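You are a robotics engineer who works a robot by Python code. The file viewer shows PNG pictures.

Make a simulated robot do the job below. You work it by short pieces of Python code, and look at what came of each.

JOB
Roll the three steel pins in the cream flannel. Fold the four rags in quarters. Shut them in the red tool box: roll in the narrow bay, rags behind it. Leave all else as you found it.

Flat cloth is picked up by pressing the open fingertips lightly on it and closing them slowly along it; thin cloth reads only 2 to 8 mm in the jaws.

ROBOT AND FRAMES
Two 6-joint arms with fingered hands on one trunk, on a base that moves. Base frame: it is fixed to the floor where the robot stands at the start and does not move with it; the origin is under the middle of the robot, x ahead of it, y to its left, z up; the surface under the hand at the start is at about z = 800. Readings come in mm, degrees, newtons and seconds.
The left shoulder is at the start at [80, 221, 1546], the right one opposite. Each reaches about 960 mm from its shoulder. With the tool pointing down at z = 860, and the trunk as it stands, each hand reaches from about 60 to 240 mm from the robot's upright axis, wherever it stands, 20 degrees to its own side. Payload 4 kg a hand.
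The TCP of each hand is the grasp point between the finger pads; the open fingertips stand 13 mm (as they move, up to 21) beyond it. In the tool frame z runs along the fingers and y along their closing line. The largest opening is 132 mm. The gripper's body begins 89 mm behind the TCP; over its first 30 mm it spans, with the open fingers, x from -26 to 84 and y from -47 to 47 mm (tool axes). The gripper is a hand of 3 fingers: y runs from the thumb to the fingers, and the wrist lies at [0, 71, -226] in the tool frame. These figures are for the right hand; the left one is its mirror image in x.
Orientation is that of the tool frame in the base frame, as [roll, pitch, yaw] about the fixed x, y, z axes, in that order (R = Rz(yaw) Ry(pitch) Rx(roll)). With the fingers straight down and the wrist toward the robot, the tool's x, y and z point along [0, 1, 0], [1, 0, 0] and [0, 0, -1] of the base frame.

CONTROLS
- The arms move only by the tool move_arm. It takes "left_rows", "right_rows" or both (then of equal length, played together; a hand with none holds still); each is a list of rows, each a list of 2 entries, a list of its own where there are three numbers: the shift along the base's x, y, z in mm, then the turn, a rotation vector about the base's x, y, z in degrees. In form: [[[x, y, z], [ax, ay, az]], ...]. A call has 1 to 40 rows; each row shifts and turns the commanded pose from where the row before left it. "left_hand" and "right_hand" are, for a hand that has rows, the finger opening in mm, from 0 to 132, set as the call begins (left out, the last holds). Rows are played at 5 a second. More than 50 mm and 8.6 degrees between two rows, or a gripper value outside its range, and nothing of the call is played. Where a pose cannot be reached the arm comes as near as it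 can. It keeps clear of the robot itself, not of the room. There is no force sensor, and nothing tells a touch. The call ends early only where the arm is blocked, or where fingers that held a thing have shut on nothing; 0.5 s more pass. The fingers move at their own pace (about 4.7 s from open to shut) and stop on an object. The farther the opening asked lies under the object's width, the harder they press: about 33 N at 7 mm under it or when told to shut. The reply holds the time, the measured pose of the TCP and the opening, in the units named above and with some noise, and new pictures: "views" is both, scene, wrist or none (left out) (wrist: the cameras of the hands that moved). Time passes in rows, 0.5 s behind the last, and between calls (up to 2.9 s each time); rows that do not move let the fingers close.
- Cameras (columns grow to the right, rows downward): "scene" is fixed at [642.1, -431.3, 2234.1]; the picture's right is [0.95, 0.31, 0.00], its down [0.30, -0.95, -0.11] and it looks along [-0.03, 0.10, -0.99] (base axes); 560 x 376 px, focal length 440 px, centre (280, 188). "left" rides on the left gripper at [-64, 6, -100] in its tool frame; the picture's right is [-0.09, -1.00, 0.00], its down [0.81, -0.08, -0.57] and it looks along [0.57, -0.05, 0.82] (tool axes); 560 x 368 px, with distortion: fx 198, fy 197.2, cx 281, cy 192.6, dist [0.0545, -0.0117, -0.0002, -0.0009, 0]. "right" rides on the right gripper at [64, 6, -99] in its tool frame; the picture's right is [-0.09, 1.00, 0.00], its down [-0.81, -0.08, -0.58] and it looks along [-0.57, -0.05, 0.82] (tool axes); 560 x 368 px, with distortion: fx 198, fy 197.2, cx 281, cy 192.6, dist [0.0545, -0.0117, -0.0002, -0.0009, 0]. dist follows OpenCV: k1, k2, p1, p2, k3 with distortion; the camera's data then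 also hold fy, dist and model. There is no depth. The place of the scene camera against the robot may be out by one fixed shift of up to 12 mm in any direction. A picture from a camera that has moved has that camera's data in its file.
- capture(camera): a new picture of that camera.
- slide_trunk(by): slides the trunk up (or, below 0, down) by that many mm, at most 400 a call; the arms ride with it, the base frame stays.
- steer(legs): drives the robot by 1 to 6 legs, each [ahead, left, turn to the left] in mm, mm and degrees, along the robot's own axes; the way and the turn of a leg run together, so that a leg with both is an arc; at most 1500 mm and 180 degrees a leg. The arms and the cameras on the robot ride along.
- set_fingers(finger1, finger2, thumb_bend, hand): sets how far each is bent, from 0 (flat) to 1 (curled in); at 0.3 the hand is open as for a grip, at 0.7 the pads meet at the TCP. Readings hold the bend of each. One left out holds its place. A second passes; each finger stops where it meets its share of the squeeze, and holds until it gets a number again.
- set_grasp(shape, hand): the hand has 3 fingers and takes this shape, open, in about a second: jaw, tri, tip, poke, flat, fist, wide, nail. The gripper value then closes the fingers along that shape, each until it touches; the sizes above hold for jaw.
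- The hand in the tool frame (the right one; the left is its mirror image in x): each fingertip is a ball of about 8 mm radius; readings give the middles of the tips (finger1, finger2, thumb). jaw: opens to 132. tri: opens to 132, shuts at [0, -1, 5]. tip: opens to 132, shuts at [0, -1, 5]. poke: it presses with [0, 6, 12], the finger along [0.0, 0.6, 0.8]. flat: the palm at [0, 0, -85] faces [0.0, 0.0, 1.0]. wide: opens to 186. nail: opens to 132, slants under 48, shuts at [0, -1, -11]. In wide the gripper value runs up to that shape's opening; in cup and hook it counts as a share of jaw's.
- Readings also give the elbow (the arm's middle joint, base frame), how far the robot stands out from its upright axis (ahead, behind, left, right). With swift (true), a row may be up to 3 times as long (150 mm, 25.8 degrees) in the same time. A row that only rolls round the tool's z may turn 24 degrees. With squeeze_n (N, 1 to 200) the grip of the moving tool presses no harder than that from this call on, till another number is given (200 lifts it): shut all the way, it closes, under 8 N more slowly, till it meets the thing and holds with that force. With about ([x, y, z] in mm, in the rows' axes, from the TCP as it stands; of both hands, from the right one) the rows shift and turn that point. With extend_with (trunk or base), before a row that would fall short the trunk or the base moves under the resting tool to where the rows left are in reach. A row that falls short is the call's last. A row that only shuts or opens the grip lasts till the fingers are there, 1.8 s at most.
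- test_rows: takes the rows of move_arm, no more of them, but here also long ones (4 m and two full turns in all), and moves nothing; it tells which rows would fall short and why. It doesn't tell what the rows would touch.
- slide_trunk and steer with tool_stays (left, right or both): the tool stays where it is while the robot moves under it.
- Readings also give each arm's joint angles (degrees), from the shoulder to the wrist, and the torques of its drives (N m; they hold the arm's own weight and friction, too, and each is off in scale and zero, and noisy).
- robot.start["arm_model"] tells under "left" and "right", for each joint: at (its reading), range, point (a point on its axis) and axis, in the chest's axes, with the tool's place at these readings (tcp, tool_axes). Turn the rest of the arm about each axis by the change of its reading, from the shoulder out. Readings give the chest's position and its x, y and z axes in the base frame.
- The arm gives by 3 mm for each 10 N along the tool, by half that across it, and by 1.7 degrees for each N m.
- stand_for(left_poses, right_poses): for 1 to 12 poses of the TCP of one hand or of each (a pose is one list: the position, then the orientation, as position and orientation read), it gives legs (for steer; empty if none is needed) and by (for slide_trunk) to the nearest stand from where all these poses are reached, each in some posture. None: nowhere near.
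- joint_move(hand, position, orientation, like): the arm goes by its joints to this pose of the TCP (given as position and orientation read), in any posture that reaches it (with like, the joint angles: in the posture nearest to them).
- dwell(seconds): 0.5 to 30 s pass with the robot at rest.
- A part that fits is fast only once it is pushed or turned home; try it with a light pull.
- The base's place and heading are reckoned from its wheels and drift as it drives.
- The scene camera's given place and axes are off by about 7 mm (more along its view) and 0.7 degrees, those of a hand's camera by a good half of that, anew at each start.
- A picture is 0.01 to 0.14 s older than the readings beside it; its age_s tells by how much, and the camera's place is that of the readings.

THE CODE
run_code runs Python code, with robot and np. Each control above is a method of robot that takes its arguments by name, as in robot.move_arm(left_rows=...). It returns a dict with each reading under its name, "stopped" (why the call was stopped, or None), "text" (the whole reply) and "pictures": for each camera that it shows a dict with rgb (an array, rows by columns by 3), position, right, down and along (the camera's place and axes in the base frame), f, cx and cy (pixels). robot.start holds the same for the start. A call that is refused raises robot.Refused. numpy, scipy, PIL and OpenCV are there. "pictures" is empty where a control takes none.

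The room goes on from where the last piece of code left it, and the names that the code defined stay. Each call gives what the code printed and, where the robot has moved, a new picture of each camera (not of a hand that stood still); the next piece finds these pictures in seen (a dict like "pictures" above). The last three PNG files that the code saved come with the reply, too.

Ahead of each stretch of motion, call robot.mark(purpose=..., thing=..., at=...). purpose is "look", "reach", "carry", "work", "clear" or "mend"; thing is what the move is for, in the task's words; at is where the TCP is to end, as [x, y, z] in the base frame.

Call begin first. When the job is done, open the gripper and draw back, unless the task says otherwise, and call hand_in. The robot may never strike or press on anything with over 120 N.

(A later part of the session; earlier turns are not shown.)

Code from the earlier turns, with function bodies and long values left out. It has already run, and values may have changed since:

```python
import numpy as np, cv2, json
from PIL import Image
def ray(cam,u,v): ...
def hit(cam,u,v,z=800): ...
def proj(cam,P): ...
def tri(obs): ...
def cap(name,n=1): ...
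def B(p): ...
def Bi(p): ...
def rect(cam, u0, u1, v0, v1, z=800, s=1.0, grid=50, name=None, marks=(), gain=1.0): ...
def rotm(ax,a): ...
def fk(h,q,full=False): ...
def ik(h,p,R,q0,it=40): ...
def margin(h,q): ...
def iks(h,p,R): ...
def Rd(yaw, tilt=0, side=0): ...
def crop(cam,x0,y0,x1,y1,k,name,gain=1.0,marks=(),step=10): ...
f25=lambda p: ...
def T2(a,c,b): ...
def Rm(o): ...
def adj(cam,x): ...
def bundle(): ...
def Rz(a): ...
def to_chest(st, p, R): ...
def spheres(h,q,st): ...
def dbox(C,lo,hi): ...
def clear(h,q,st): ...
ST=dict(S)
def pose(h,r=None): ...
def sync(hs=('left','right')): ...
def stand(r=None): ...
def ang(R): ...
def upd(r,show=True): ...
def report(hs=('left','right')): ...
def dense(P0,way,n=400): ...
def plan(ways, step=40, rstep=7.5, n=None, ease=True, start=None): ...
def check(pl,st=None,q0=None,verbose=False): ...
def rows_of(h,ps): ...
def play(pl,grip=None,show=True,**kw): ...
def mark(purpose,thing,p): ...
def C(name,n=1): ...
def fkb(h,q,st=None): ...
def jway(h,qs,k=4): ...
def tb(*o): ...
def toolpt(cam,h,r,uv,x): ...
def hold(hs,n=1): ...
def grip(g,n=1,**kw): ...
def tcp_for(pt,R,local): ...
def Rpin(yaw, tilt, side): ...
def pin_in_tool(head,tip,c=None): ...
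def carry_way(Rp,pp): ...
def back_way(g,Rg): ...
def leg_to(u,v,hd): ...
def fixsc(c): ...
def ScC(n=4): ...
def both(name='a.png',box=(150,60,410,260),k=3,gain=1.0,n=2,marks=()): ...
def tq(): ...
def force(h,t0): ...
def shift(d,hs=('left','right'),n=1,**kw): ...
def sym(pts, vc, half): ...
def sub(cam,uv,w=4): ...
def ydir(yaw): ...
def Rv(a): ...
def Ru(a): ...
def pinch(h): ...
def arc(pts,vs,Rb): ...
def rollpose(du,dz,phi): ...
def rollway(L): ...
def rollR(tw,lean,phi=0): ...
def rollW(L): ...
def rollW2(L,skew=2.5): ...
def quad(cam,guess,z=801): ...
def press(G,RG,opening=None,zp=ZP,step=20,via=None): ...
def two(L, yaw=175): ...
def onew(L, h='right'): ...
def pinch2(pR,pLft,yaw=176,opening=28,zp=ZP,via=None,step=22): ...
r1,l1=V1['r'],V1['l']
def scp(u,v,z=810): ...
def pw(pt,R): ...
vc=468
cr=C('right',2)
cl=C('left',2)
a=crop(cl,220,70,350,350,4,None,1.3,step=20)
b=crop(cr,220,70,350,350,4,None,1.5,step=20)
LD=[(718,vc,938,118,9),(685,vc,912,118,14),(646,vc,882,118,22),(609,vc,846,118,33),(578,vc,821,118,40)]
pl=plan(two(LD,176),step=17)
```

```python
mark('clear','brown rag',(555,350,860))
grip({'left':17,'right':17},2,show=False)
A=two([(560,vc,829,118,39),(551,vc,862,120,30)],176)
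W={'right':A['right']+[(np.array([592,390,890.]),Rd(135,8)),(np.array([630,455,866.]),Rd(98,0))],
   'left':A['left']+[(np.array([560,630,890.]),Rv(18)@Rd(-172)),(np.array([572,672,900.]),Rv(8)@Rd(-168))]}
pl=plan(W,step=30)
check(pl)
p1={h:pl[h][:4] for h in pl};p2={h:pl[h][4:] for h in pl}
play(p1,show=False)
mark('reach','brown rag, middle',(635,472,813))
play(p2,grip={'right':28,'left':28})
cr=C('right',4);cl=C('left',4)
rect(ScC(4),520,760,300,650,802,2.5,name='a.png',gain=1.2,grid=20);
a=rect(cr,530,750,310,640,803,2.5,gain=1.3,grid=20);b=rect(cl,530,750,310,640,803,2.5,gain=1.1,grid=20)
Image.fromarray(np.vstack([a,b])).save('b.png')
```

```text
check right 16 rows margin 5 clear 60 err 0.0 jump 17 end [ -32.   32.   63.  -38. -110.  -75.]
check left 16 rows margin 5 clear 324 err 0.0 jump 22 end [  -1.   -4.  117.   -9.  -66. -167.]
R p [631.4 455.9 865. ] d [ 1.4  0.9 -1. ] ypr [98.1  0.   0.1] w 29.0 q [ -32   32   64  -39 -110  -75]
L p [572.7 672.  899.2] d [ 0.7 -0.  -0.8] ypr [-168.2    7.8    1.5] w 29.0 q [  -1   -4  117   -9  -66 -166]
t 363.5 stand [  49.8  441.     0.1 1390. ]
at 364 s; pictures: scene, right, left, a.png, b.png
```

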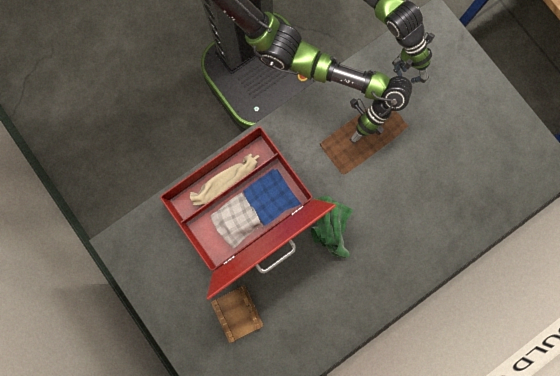

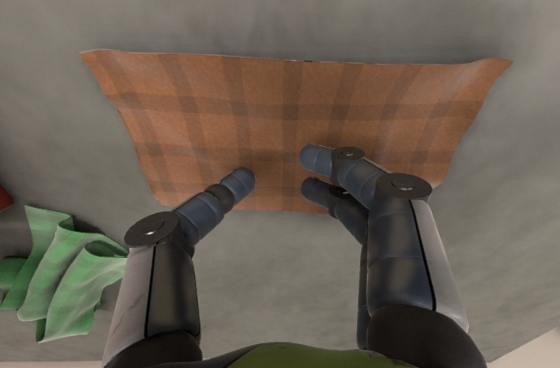

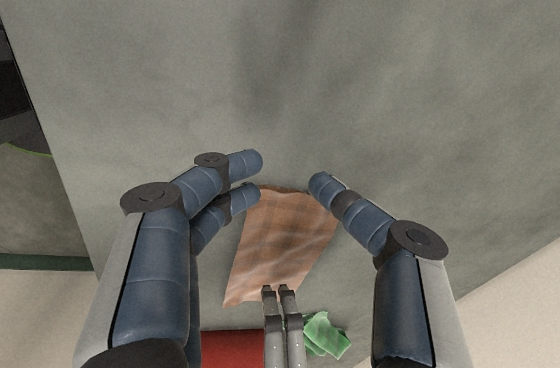

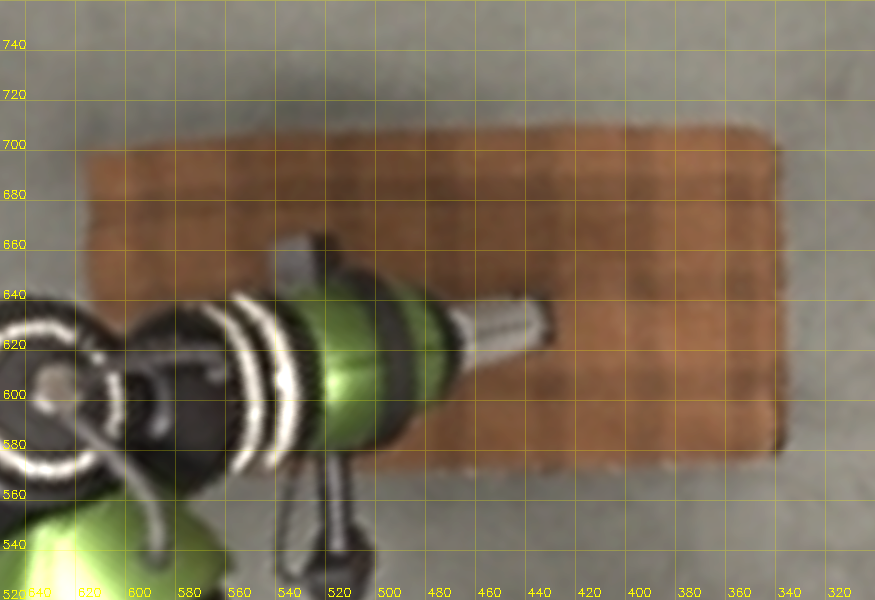

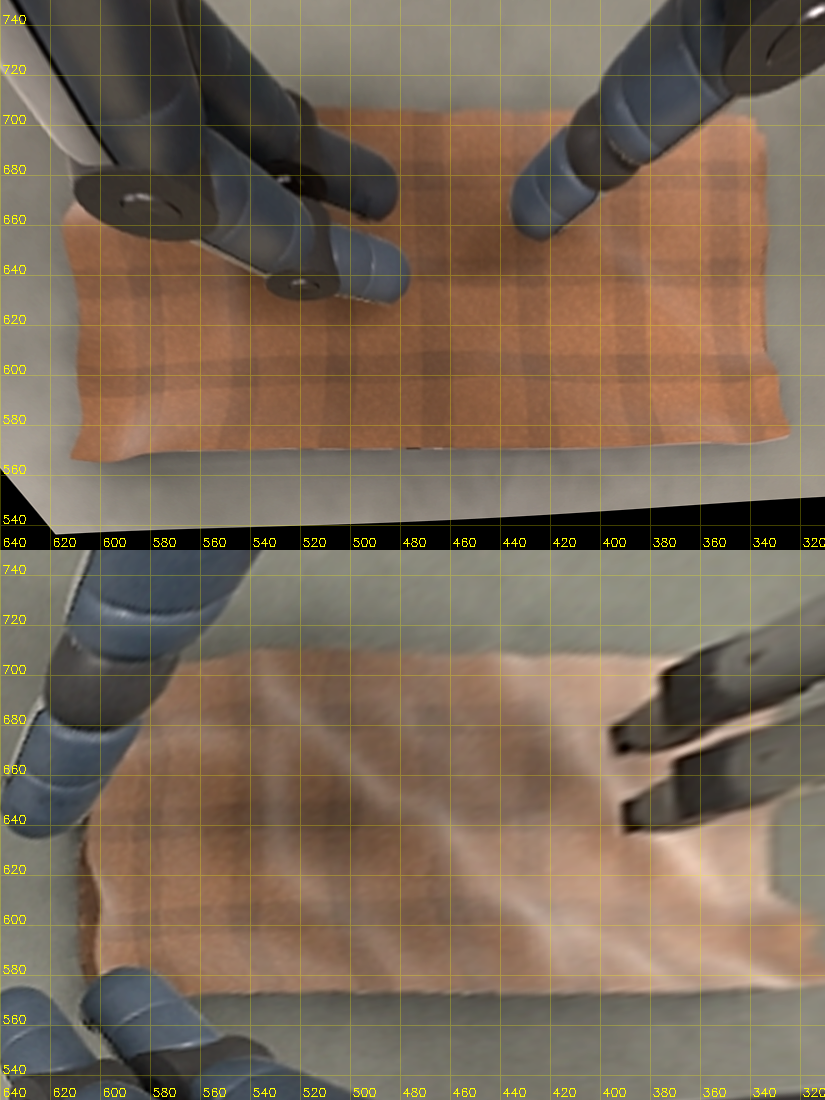

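```python
G={'right':np.array([637,471.5,813.])};RG={'right':Rd(90)}
press(G,RG,None,zp=813.0,step=18)
grip({'right':0},4,squeeze_n=20)
f2=[(638,478,850,90,-1,-2),(641,495,900,91,-6,-8),(644,508,940,92,-11,-13)]
pl=plan(onew(f2),step=22)
check(pl)
mark('work','brown rag, second fold',(626,305,836))
play(pl)
both('b.png',(140,0,420,368),3,1.3)
```

```text
check right 7 rows margin 6 clear 205 err 0.0 jump 6 end [ -33.   39.   42.  -34. -103.  -59.]
R p [639.2 473.  815.5] d [2.2 1.5 2.5] ypr [90.   0.   0.1] w 27.3 q [ -32   40   43  -34 -104  -60]
t 365.5 stand [  49.8  441.1    0.1 1390.1]
R p [640.1 472.9 816. ] d [3.1 1.4 3. ] ypr [90.   0.  -0.1] w 0.0 q [ -32   40   43  -34 -104  -60]
t 368.1 stand [  49.8  441.     0.1 1390. ]
check right 8 rows margin 2 clear 204 err 0.0 jump 7 end [ -34.   30.   81.  -34. -113.  -67.]
R p [644.4 509.2 945.1] d [ 1.7  1.3 -0.3] ypr [ 91.9 -11.1 -12.7] w 0.0 q [ -34   31   81  -34 -113  -68]
t 370.1 stand [  49.8  441.     0.1 1390. ]
at 371 s; pictures: scene, right, b.png
```

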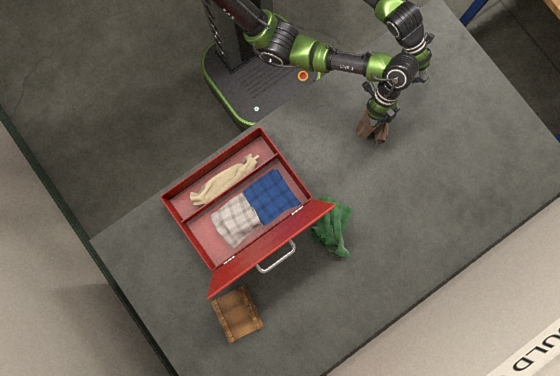

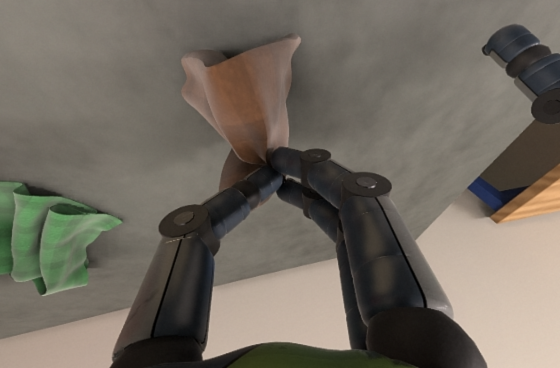

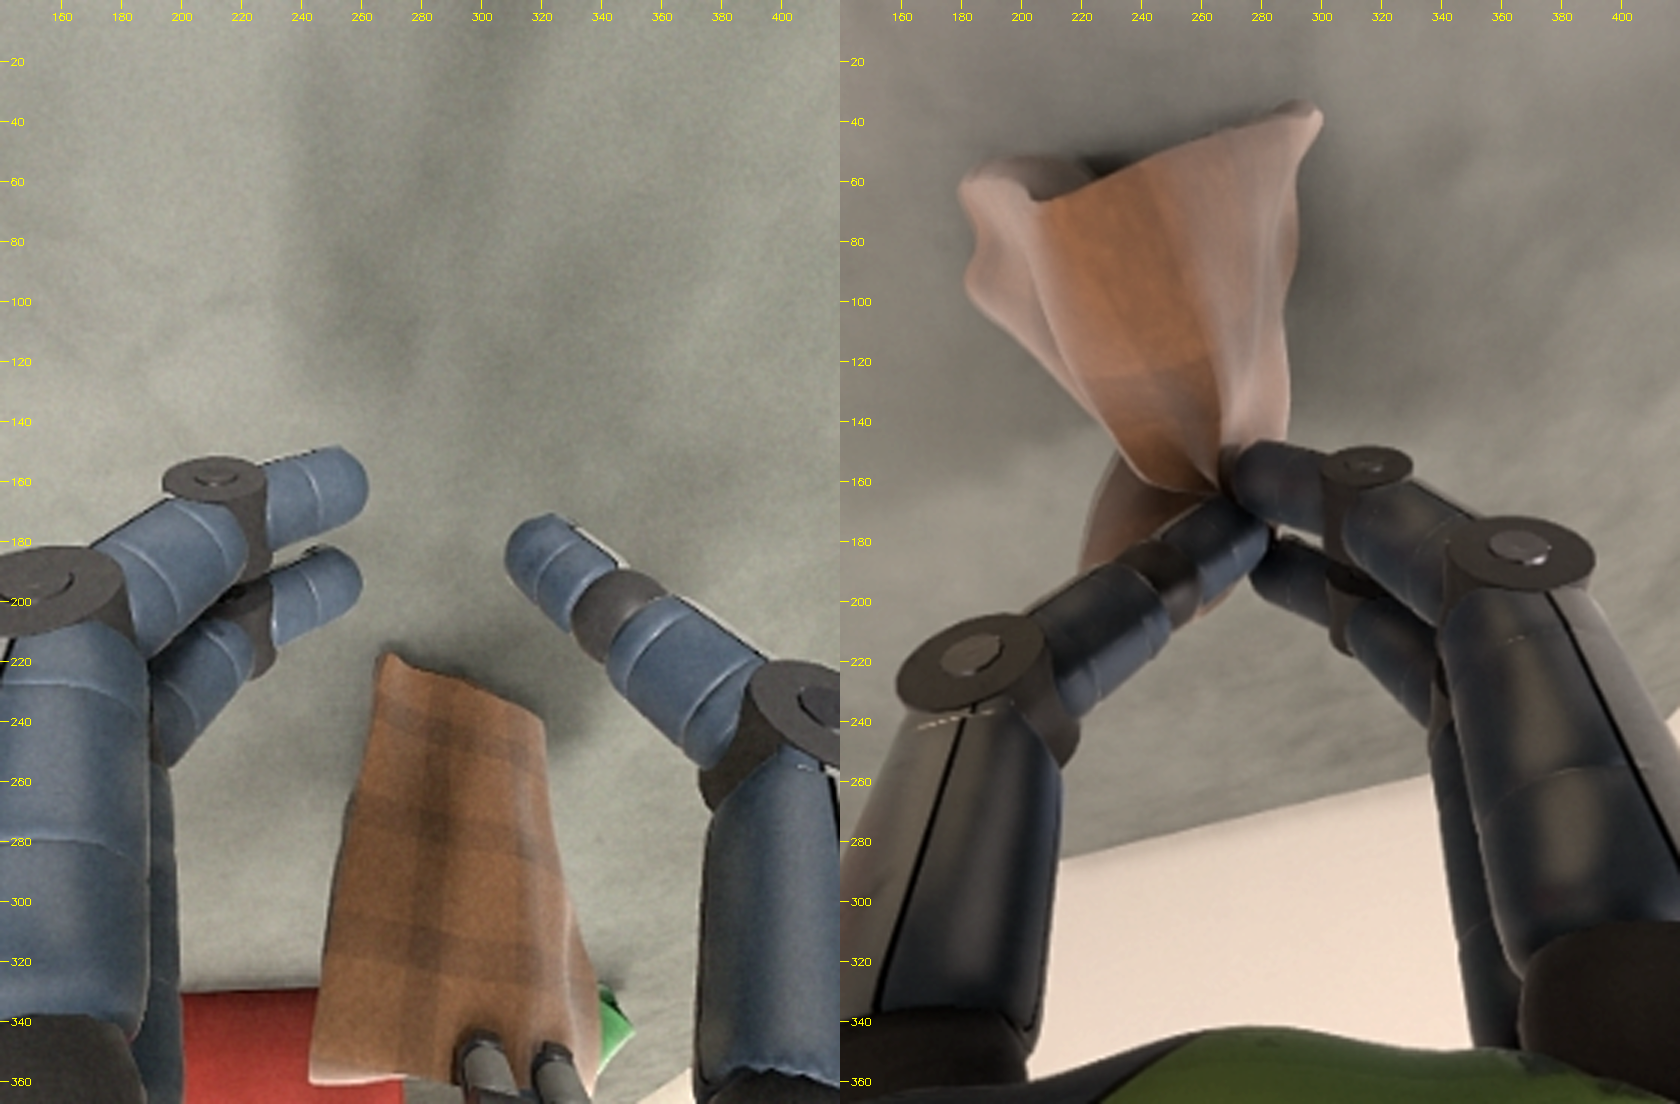

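```python
f2=[(643,488,944,92,-14,-12),(639,452,912,92,-18,-7),(634,408,870,91,-23,-1),(630,366,840,90,-27,0),(626,318,836,90,-25,0)]
f3=[(625,298,868,90,-23,-1),(625,268,912,90,-22,-4),(625,225,932,90,-23,-5),(625,190,930,90,-24,-4)]
pl=plan(onew(f2),step=18);check(pl);play(pl,show=False)
mark('carry','brown rag, into the wide bay',(625,52,848))
pl=plan(onew(f3),step=18);check(pl);play(pl)
cr=C('right',3);cl=C('left',3);sc=ScC(4)
crop(cr,200,0,400,260,4,'a.png',1.4,step=20)
rect(sc,520,720,150,360,850,4,name='c.png',gain=1.3,grid=20);
crop(cl,180,280,340,368,7,'b.png',1.3,step=20);
```

```text
check right 15 rows margin 2 clear 26 err 0.0 jump 3 end [  -8.   19.   82.  -15. -103.  -85.]
check right 12 rows margin 4 clear 28 err 0.0 jump 3 end [   7.   19.   98.  -16. -110. -103.]
R p [626.  189.3 934.6] d [ 1.4  0.7 -0.8] ypr [ 89.9 -24.1  -3.9] w 0.0 q [   7   19   98  -16 -110 -103]
t 379.0 stand [  49.8  441.     0.1 1390. ]
at 379 s; pictures: scene, right, a.png, c.png, b.png
```

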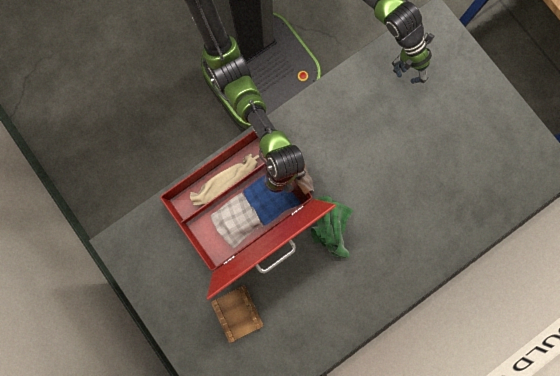

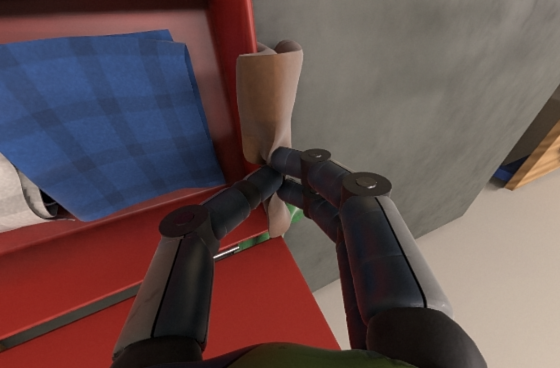

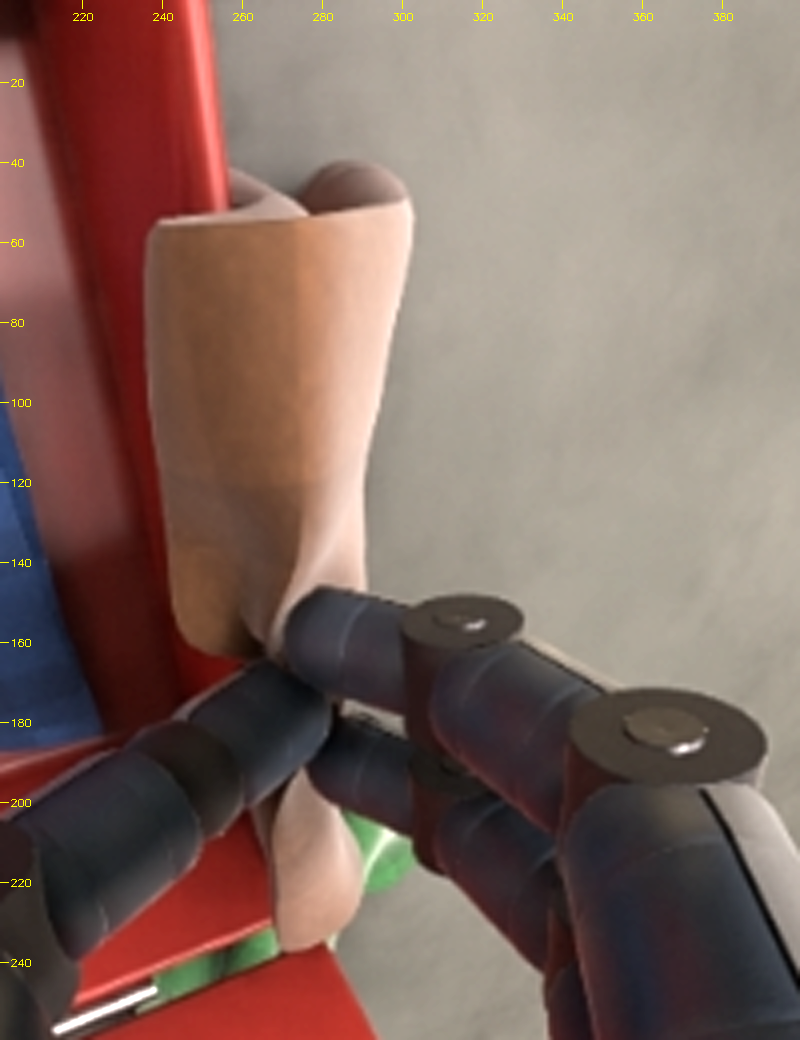

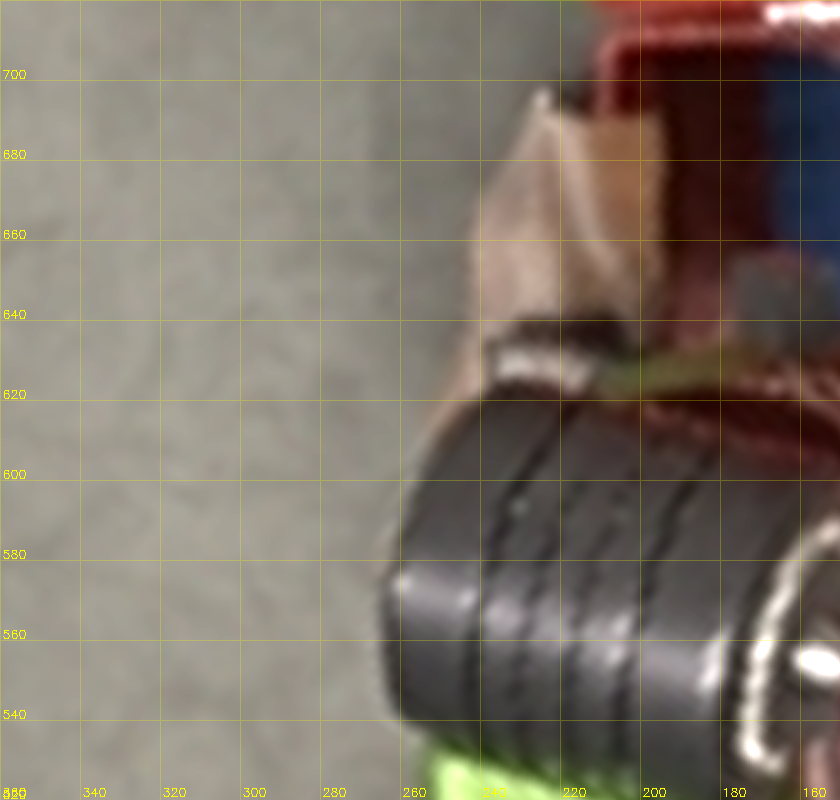

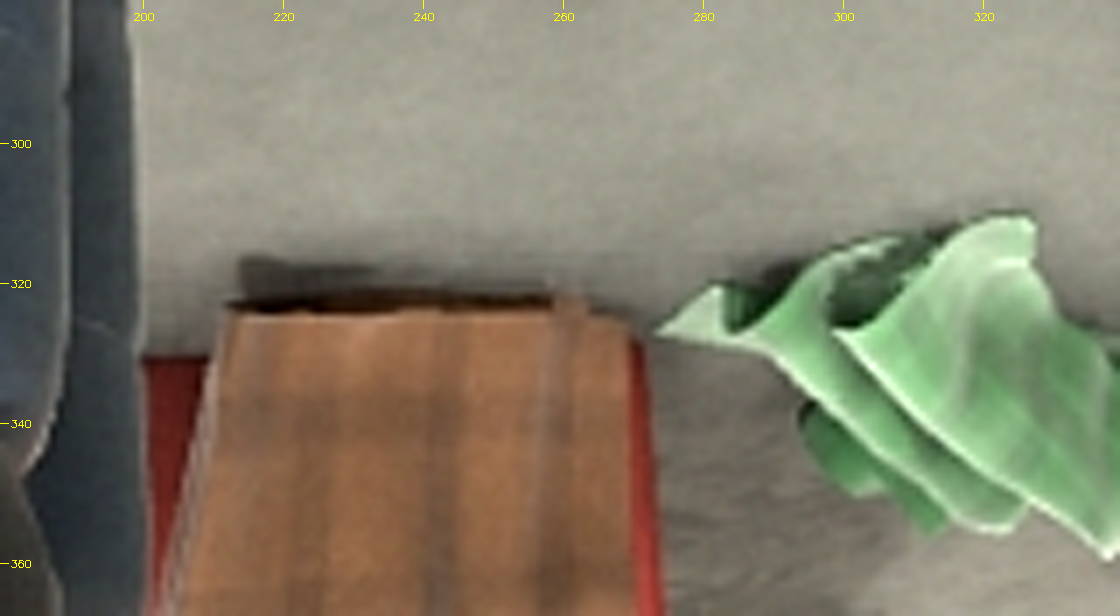

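```python
f4=[(624,150,914,90,-26,-1),(623,110,886,90,-29,0),(623,76,860,90,-31,0),(623,50,842,90,-31,0)]
pl=plan(onew(f4),step=15)
check(pl)
play(pl)
cr=C('right',4);sc=ScC(6)
crop(cr,200,0,520,260,3,'a.png',1.4,step=20)
rect(sc,530,730,0,220,822,4,name='c.png',gain=1.3,grid=20);
```

```text
check right 13 rows margin 5 clear -26 err 0.0 jump 3 end [  25.   26.   72.   -8.  -94. -115.]
R p [624.5  48.  846.5] d [ 1.5 -0.  -0.7] ypr [ 90.1 -31.1   0.3] w 0.0 q [  25   26   71   -8  -94 -116]
t 382.6 stand [  49.8  441.     0.1 1390. ]
at 383 s; pictures: scene, right, a.png, c.png
```

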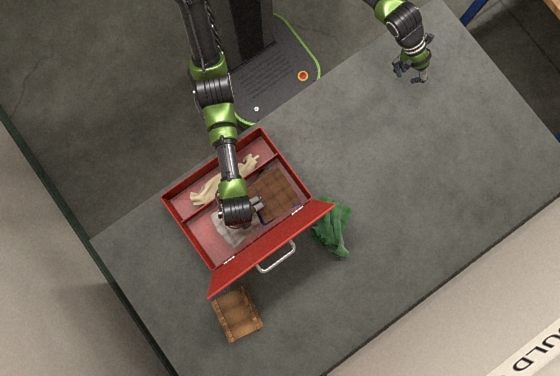

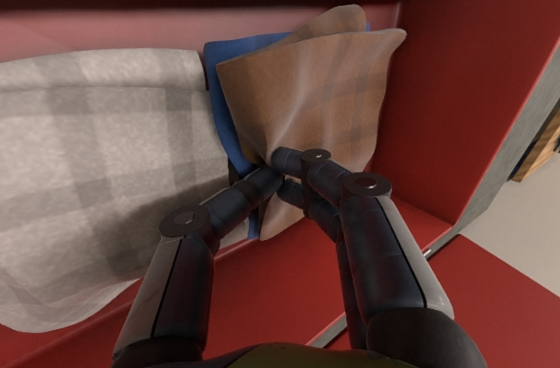

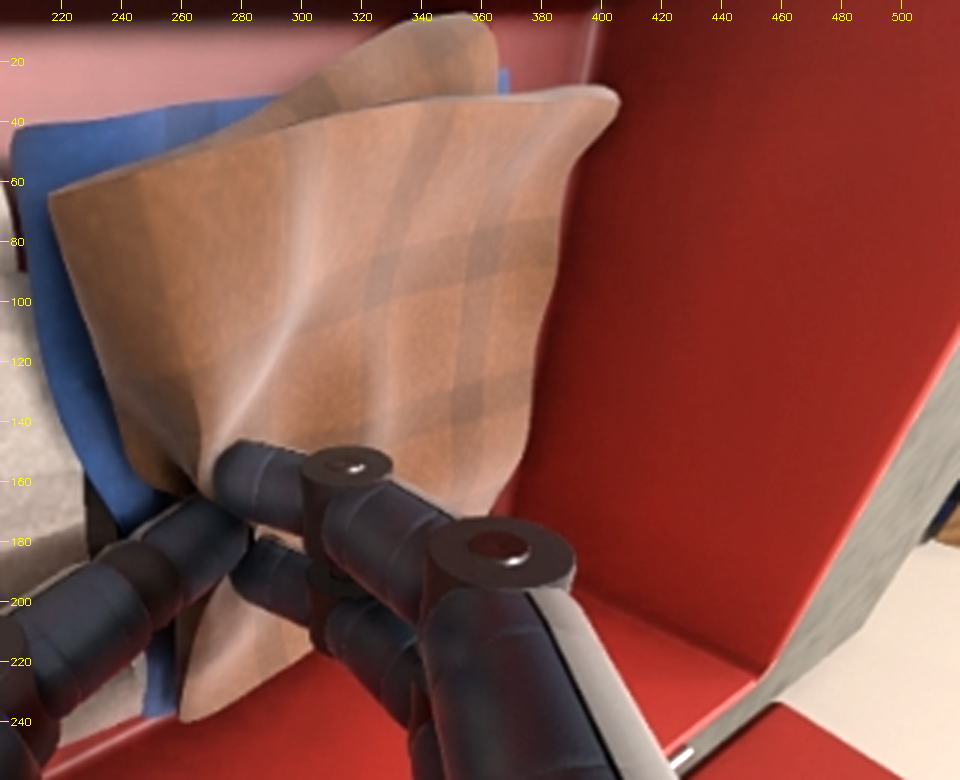

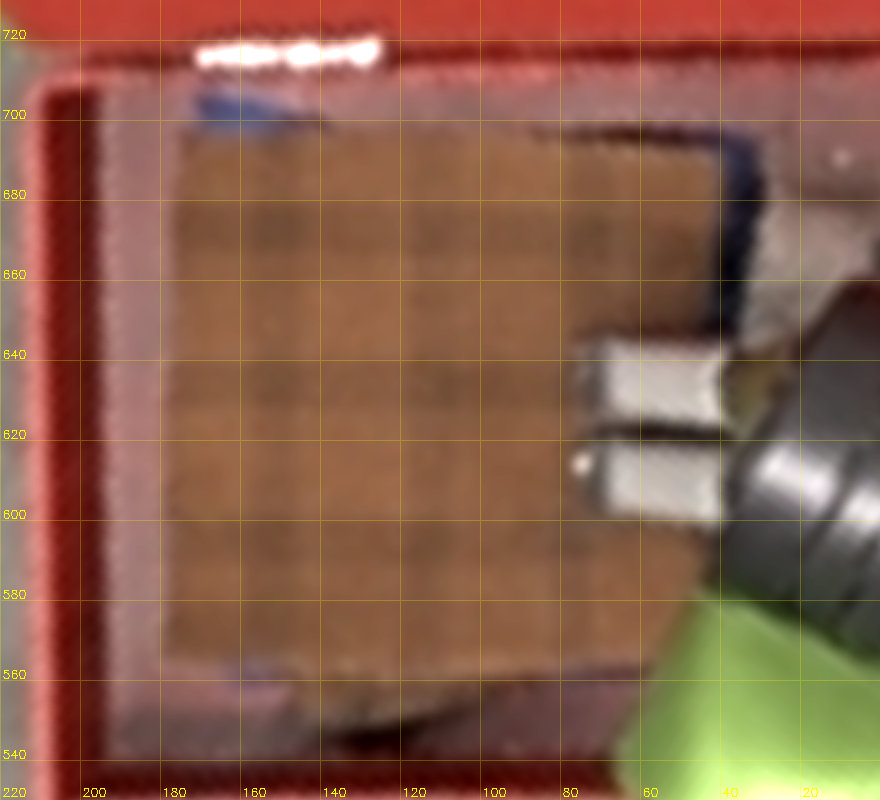

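```python
cr=C('right',16);sc=ScC(16)
crop(cr,205,0,415,100,6,'a.png',1.9,step=10)
rect(cr,530,640,10,200,826,6,name='b.png',gain=1.9,grid=20);
rect(sc,530,640,10,200,822,6,name='c.png',gain=1.9,grid=20);
print(tb((cr,406,33),(sc,*proj(sc,B((566,178,822)))[0])),tb((cr,355,5),(sc,*proj(sc,B((548,140,822)))[0])))
```

```text
(array([562.7, 178.2, 824.4]), [3.6, 3.6]) (array([543.4, 140.9, 808.9]), [2.5, 2.5])
at 383 s; pictures: a.png, b.png, c.png
```

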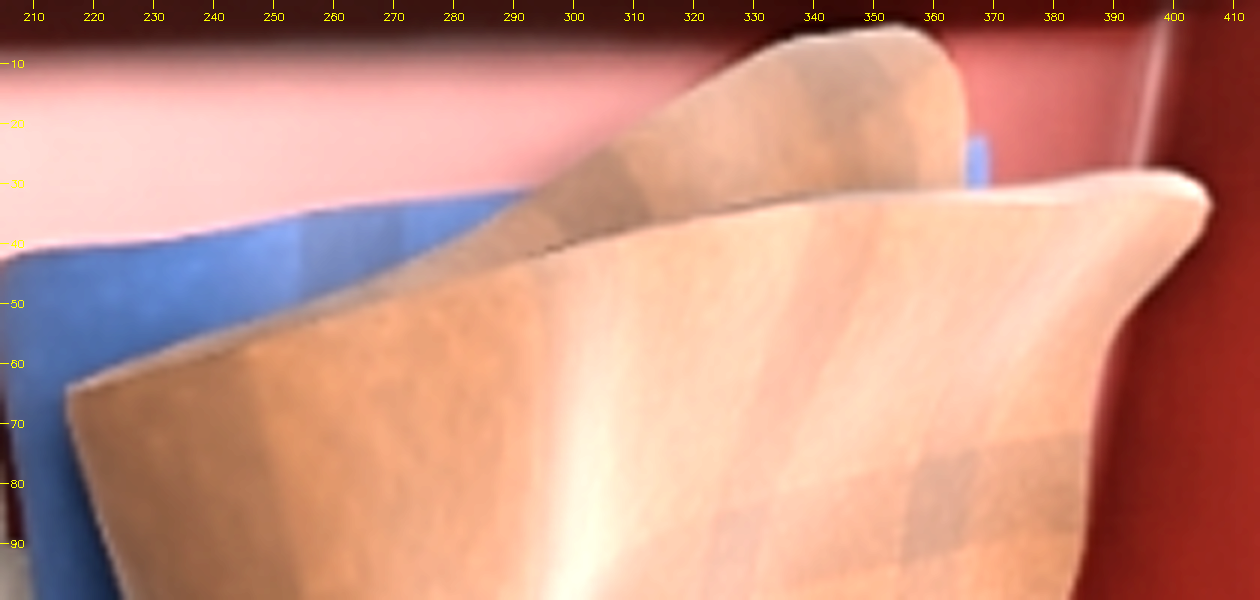

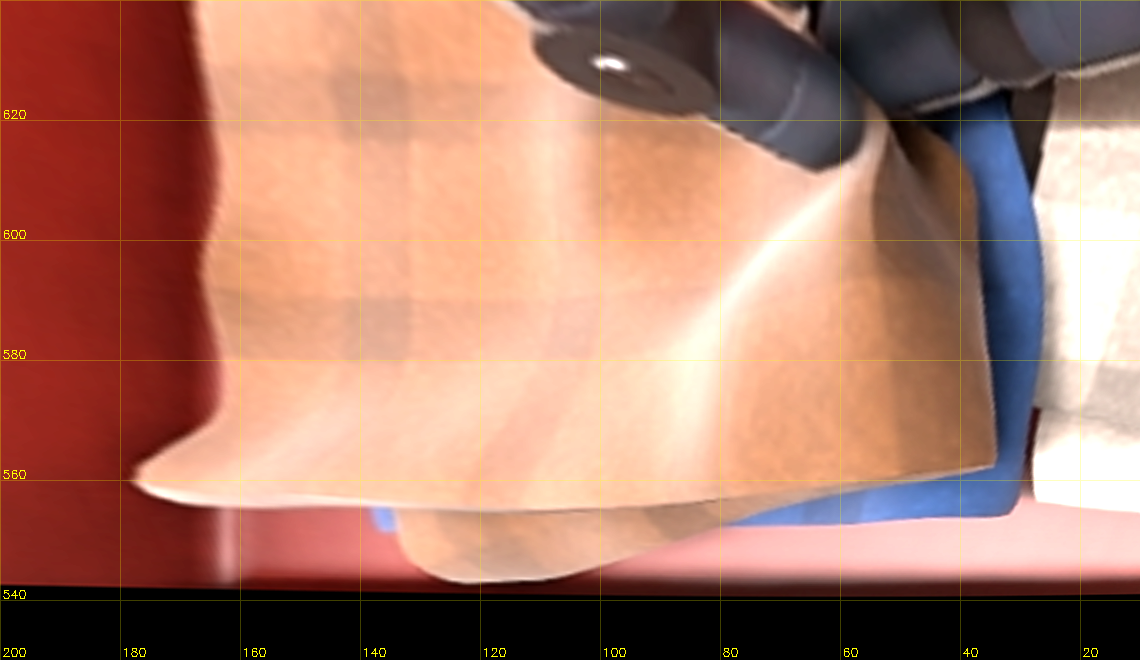

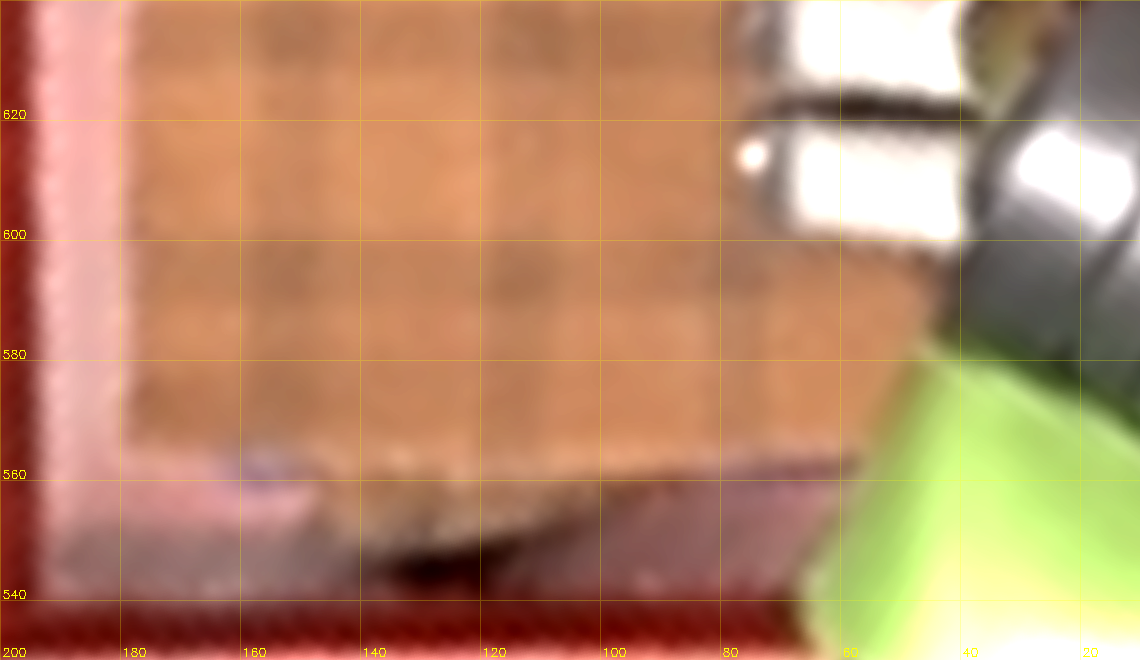

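```python
mark('clear','brown rag',(620,90,950))
play(plan(onew([(623,48,844,90,-31,0)]),n=2),grip={'right':19},show=False)
pl=plan(onew([(623,34,856,90,-30,0),(623,30,890,90,-24,0),(618,70,935,96,-14,-2),(608,150,950,112,-2,-4)]),step=30)
check(pl)
play(pl)
cr=C('right',6);sc=ScC(16)
crop(cr,40,0,340,240,4,'a.png',1.5,step=20)
rect(sc,530,730,-120,220,822,3,name='b.png',gain=1.4,grid=20)
rect(sc,690,960,110,330,810,4,name='c.png',gain=1.6,grid=20);
```

```text
check right 9 rows margin 12 clear -26 err 0.0 jump 7 end [   2.   14.  108.  -33.  -99. -125.]
R p [609.3 151.9 955.2] d [ 2.   1.3 -0.3] ypr [112.2  -2.   -3.8] w 18.9 q [   2   14  107  -33  -99 -125]
t 386.8 stand [  49.8  441.     0.1 1390. ]
at 387 s; pictures: scene, right, a.png, b.png, c.png
```

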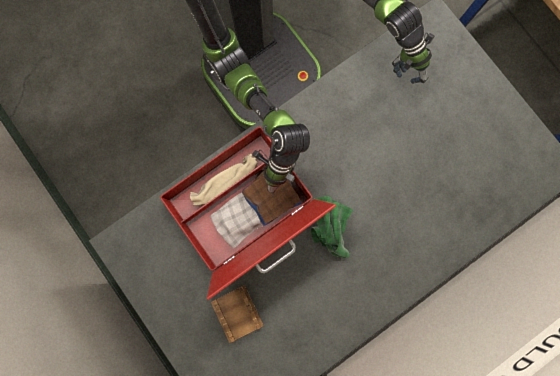

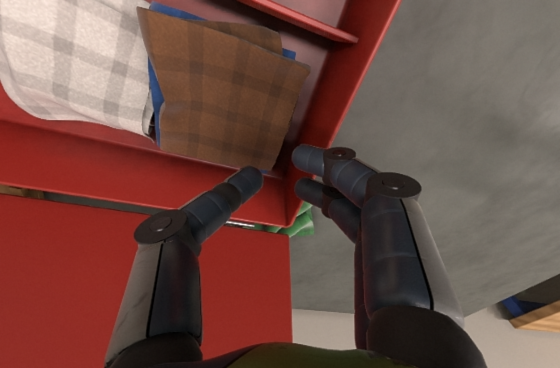

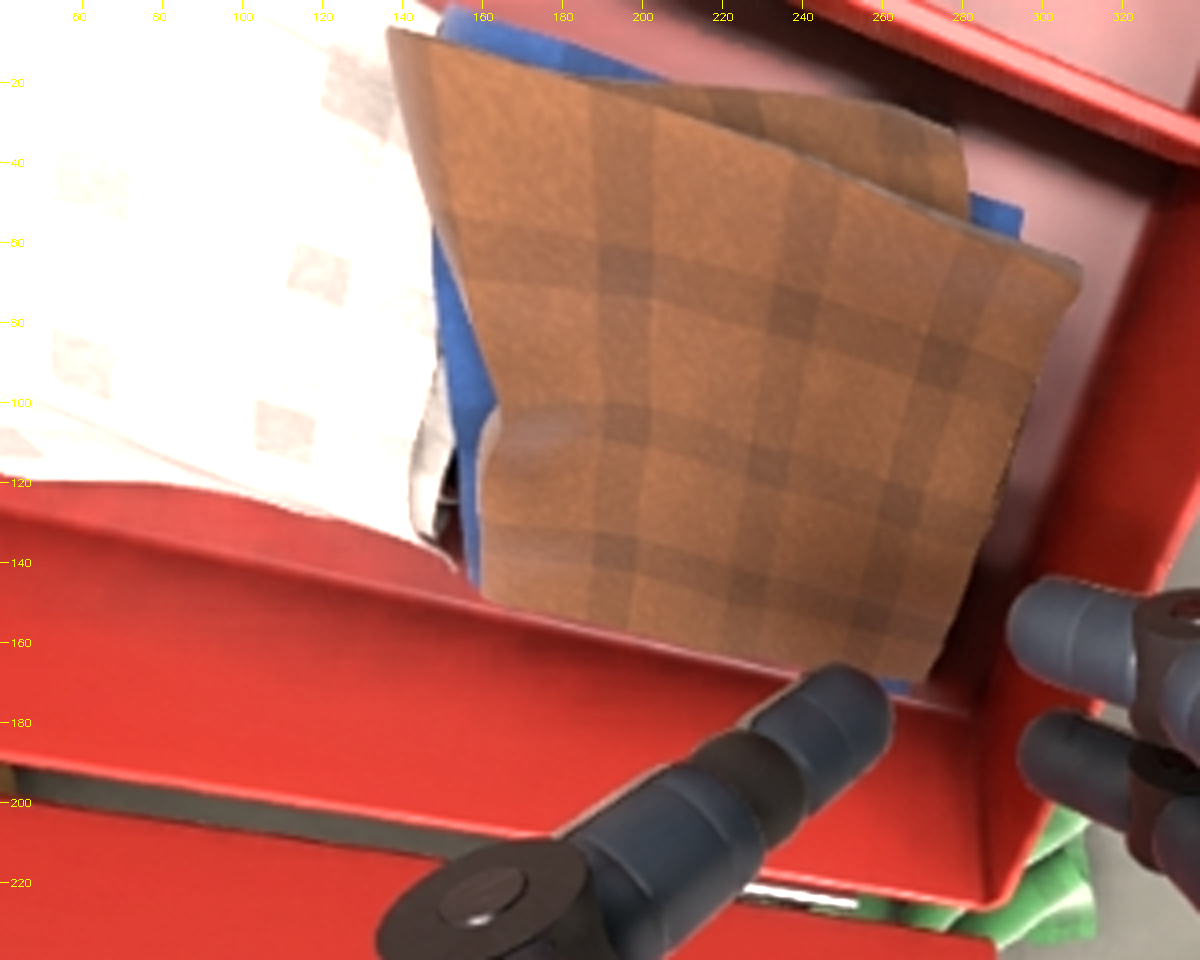

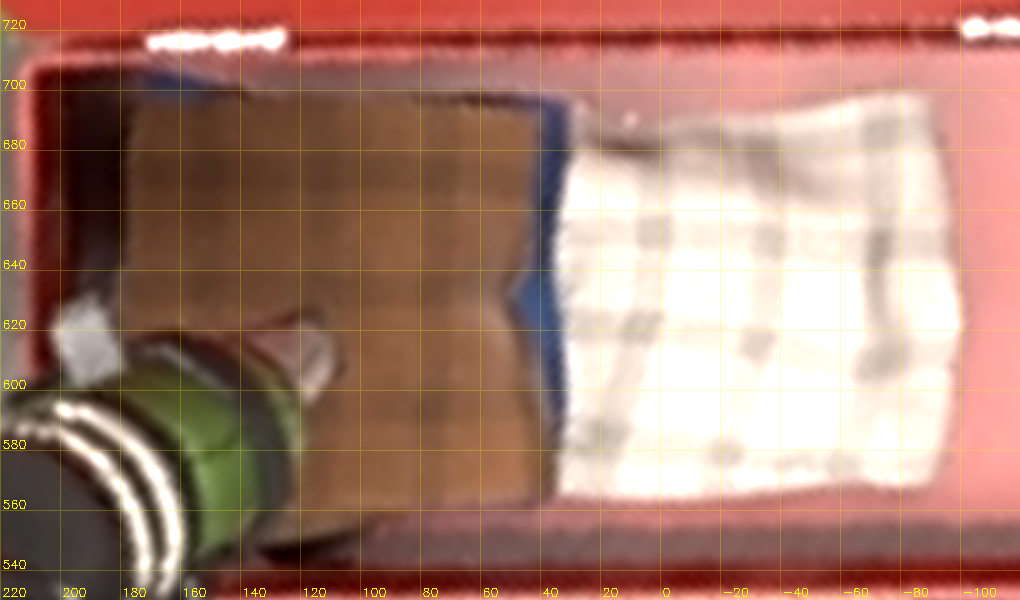

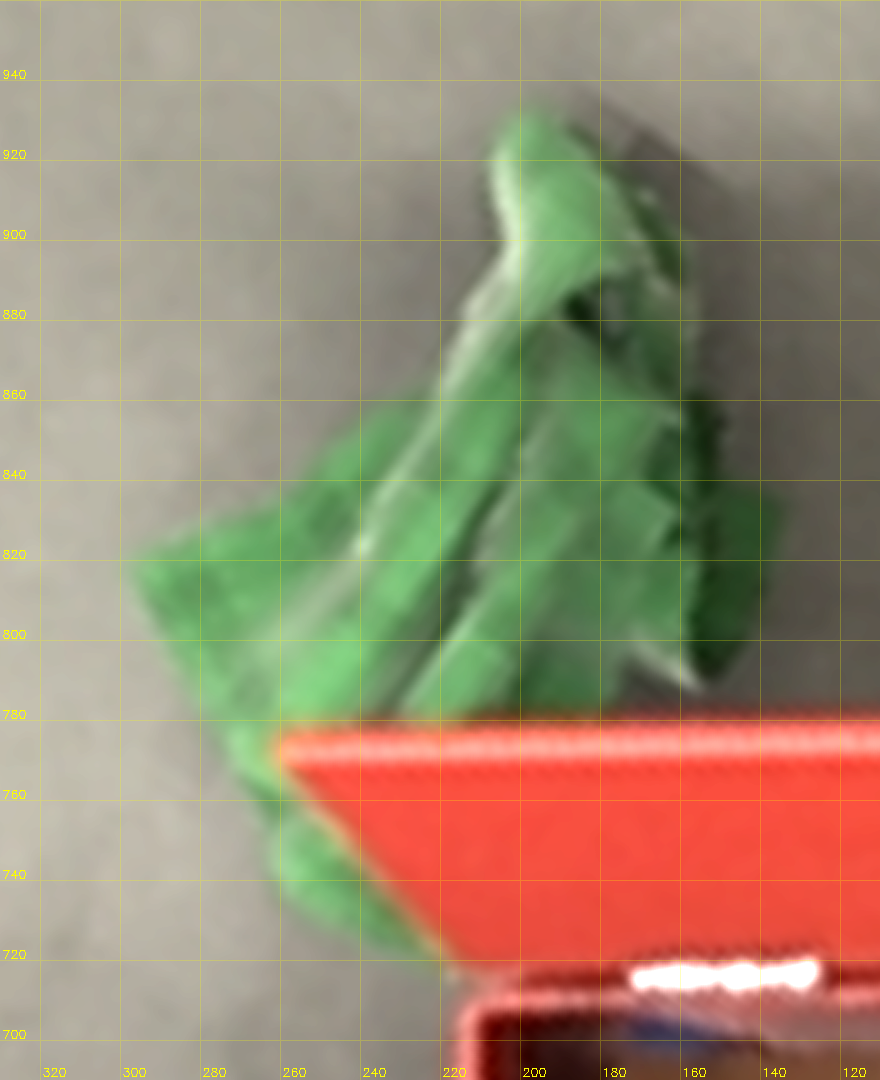

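```python
print(Bi(hit(r1,185,103.5,802)),Bi(hit(r1,163,73,802)),Bi(hit(r1,201,88,802)))
print(ST['right_fingertips'],ST['right_width'])
pR,RR=pose('right')
FT=np.array(ST['right_fingertips'],float)
print(FT)
F1=np.array([12,17.5,5.])
def fw(pt,R): return (tcp_for(pt,R,F1),R)
Rg=Rd(90,10,-22)
way=[pw((640,260,945),Rd(105,4,-10)),fw((730,295,885),Rd(94,8,-18)),fw((795,282,845),Rg),fw((806,273,808),Rg),fw((790,350,808),Rd(95,8,-22)),fw((720,450,808),Rd(110,8,-18)),fw((610,570,808),Rd(125,8,-12))]
check({'right':way},verbose=True)
for p,R in way[3:]:
    print([ (p+R@np.array(l)).round(0) for l in [(12,17.5,5),(-12,17.5,5),(0,-18,4),(0,-60,-42),(84,-15,-89)]])
```

```text
[815.9 290.5 802. ] [827.5 253.5 802. ] [785.  275.8 802. ]
[[12.4, 17.4, 5.1], [-11.9, 18.0, 6.0], [0.4, -17.9, 4.8]] 18.9
[[ 12.4  17.4   5.1]
 [-11.9  18.    6. ]
 [  0.4 -17.9   4.8]]
   [638.7 261.1 950.3] [105.   4. -10.] [ -14.   16.  101.  -45. -102. -103.] 0 68
   [740.3 279.  895.7] [ 94.   8. -18.] [-16.  29.  70. -50. -93. -76.] 0 31
   [803.1 265.6 856.9] [ 90.  10. -22.] [-15.  42.  39. -54. -83. -57.] 0 23
   [814.1 256.6 819.9] [ 90.  10. -22.] [-14.  61.   2. -59. -67. -36.] 7 41
   [799.8 334.2 819.3] [ 95.   8. -22.] [-20.  53.  12. -55. -72. -44.] 0 83
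   [734.3 437.5 818.7] [110.   8. -18.] [-28.  60.  16. -57. -66. 172.] 670 122
   [627.9 562.2 817.7] [125.   8. -12.] [-44.  78.   2. -60. -75. 172.] 690 310
check right 7 rows margin 0 clear 23 err 689.9 jump 216 end [-44.  78.   2. -60. -75. 172.]
[array([806., 273., 808.]), array([828., 273., 817.]), array([814., 238., 819.]), array([795., 205., 868.]), array([702., 257., 872.])]
[array([790., 350., 808.]), array([812., 352., 817.]), array([802., 316., 818.]), array([786., 279., 866.]), array([689., 322., 872.])]
[array([720., 450., 808.]), array([741., 458., 815.]), array([741., 420., 817.]), array([738., 382., 866.]), array([634., 398., 879.])]
[array([610., 570., 808.]), array([629., 583., 813.]), array([639., 547., 816.]), array([650., 512., 867.]), array([547., 502., 889.])]
at 387 s; pictures: none, as the robot has not moved
```

```python
Rg=Rd(90,0,-27)
way=[pw((640,260,945),Rd(105,0,-12)),fw((730,298,885),Rd(94,0,-22)),fw((795,284,845),Rg),fw((806,273,808),Rg),fw((795,350,808),Rd(93,0,-27)),fw((725,450,808),Rd(108,0,-24)),fw((615,570,808),Rd(125,0,-18))]
pl=plan({'right':way},step=40)
check(pl,verbose=True)
for p,R in way[3:]:
    print([ (p+R@np.array(l)).round(0) for l in [(12,17.5,5),(-12,17.5,5),(0,-18,4),(0,-60,-42),(84,-15,-89)]])
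```

```text
[607.9 168.2 955.4] [111.3  -1.7  -4.8] [  -0.   13.  108.  -34. -100. -122.] 0 52
   [612.6 203.  954.8] [109.8  -1.1  -6.7] [  -5.   13.  108.  -36. -101. -116.] 0 52
   [624.2 240.2 953. ] [107.5  -0.5  -9.3] [ -10.   14.  106.  -39. -102. -109.] 0 58
   [649.9 266.4 946.3] [103.3   0.2 -13.6] [ -13.   16.  101.  -41. -100.  -99.] 0 67
   [683.3 275.3 928.3] [ 99.4   0.2 -17.1] [-14.  19.  93. -42. -97. -90.] 0 50
   [716.6 280.  908.4] [ 96.1   0.1 -20. ] [-14.  22.  84. -42. -92. -82.] 0 31
   [750.4 280.7 888.8] [ 93.2  -0.  -22.9] [-14.  26.  74. -43. -87. -74.] 0 18
   [784.7 273.7 871.6] [ 90.8  -0.  -25.9] [-13.  31.  63. -45. -82. -67.] 0 8
   [807.9 263.  843.5] [ 90.   0. -27.] [-11.  35.  51. -46. -75. -60.] 0 5
   [813.3 267.1 817.9] [ 90.3  -0.  -27. ] [-11.  38.  41. -48. -70. -55.] 0 15
   [808.8 305.9 817.9] [ 91.7  -0.  -27. ] [-15.  39.  39. -48. -71. -53.] 0 45
   [801.1 344.1 817.9] [ 93.9   0.  -26.9] [-19.  39.  39. -48. -72. -52.] 0 78
   [782.9 378.6 817.8] [ 98.4  -0.  -26.2] [-22.  36.  45. -47. -73. -56.] 0 107
   [759.3 409.8 817.6] [103.8  -0.  -25. ] [-24.  33.  51. -46. -74. -61.] 0 135
   [735.5 440.8 817.4] [108.7   0.  -23.8] [-28.  30.  56. -45. -75. -64.] 0 164
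   [711.9 471.9 817.2] [113.    0.1 -22.6] [-31.  29.  59. -44. -76. -67.] 0 173
   [687.2 502.2 817. ] [117.1   0.1 -21.2] [-34.  27.  61. -44. -78. -69.] 0 184
   [661.4 531.5 816.7] [121.1   0.1 -19.7] [-38.  27.  62. -43. -79. -71.] 0 197
   [641.3 552.9 816.5] [123.9   0.  -18.5] [-41.  26.  63. -42. -80. -72.] 0 208
   [633.1 561.3 816.5] [125.   0. -18.] [-42.  26.  63. -42. -81. -73.] 0 212
check right 20 rows margin 13 clear 5 err 0.0 jump 13 end [-42.  26.  63. -42. -81. -73.]
[array([806., 273., 808.]), array([827., 273., 819.]), array([816., 238., 814.]), array([795., 196., 855.]), array([699., 240., 859.])]
[array([795., 350., 808.]), array([816., 351., 819.]), array([807., 315., 814.]), array([788., 272., 855.]), array([690., 312., 859.])]
[array([725., 450., 808.]), array([746., 457., 818.]), array([746., 419., 814.]), array([741., 374., 856.]), array([636., 387., 865.])]
[array([615., 570., 808.]), array([634., 583., 815.]), array([644., 547., 813.]), array([657., 505., 856.]), array([554., 487., 875.])]
at 387 s; pictures: none, as the robot has not moved
```

```python
TH=np.array([0.4,-33.5,4.8])
def tw(pt,R): return (tcp_for(pt,R,TH),R)
Rg=Rd(90,-11,-26)
way1=[pw((640,270,945),Rd(105,-4,-12)),tw((730,282,890),Rd(94,-9,-21)),tw((790,278,850),Rg)]
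way2=[tw((806,273,816),Rg),tw((806,273,808),Rg),tw((795,350,808),Rd(93,-11,-26)),tw((725,450,808),Rd(108,-11,-24)),tw((615,560,808),Rd(125,-11,-18))]
pl=plan({'right':way1+way2},step=40);check(pl)
for p,R in way2[1:]:
    print([ (p+R@np.array(l)).round(0) for l in [(12,33,5),TH,(0,-70,-42),(84,-15,-89),(26,-47,-119)]])
mark('reach','green rag, corner',way2[1][0])
pl=plan({'right':way1},step=34);check(pl)
play(pl,grip={'right':50})
print(ST['right_fingertips'])
cr=C('right',6)
crop(cr,60,60,380,300,3,'a.png',1.4,step=20)
rect(cr,700,880,170,330,802,5,name='b.png',gain=1.4,grid=20);
```

```text
check right 20 rows margin 13 clear 25 err 0.0 jump 12 end [-42.  22.  72. -31. -81. -77.]
[array([790., 338., 814.]), array([806., 273., 808.]), array([789., 228., 843.]), array([689., 273., 857.]), array([731., 236., 904.])]
[array([776., 414., 814.]), array([795., 350., 808.]), array([781., 304., 843.]), array([678., 344., 857.]), array([722., 309., 904.])]
[array([690., 507., 815.]), array([725., 450., 808.]), array([724., 403., 844.]), array([615., 415., 861.]), array([668., 393., 906.])]
[array([565., 605., 816.]), array([615., 560., 808.]), array([631., 517., 845.]), array([526., 498., 873.]), array([586., 495., 913.])]
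check right 11 rows margin 13 clear 25 err 0.0 jump 8 end [-12.  30.  64. -35. -77. -68.]
R p [786.6 310.8 859.7] d [ 1.1  0.9 -0.5] ypr [ 90.  -11.3 -25.8] w 49.3 q [-12  30  64 -34 -78 -69]
t 390.0 stand [  49.8  441.     0.1 1390. ]
[[11.5, 33.3, 5.3], [-12.7, 33.0, 5.9], [-0.5, -33.9, 3.3]]
at 390 s; pictures: scene, right, a.png, b.png
```

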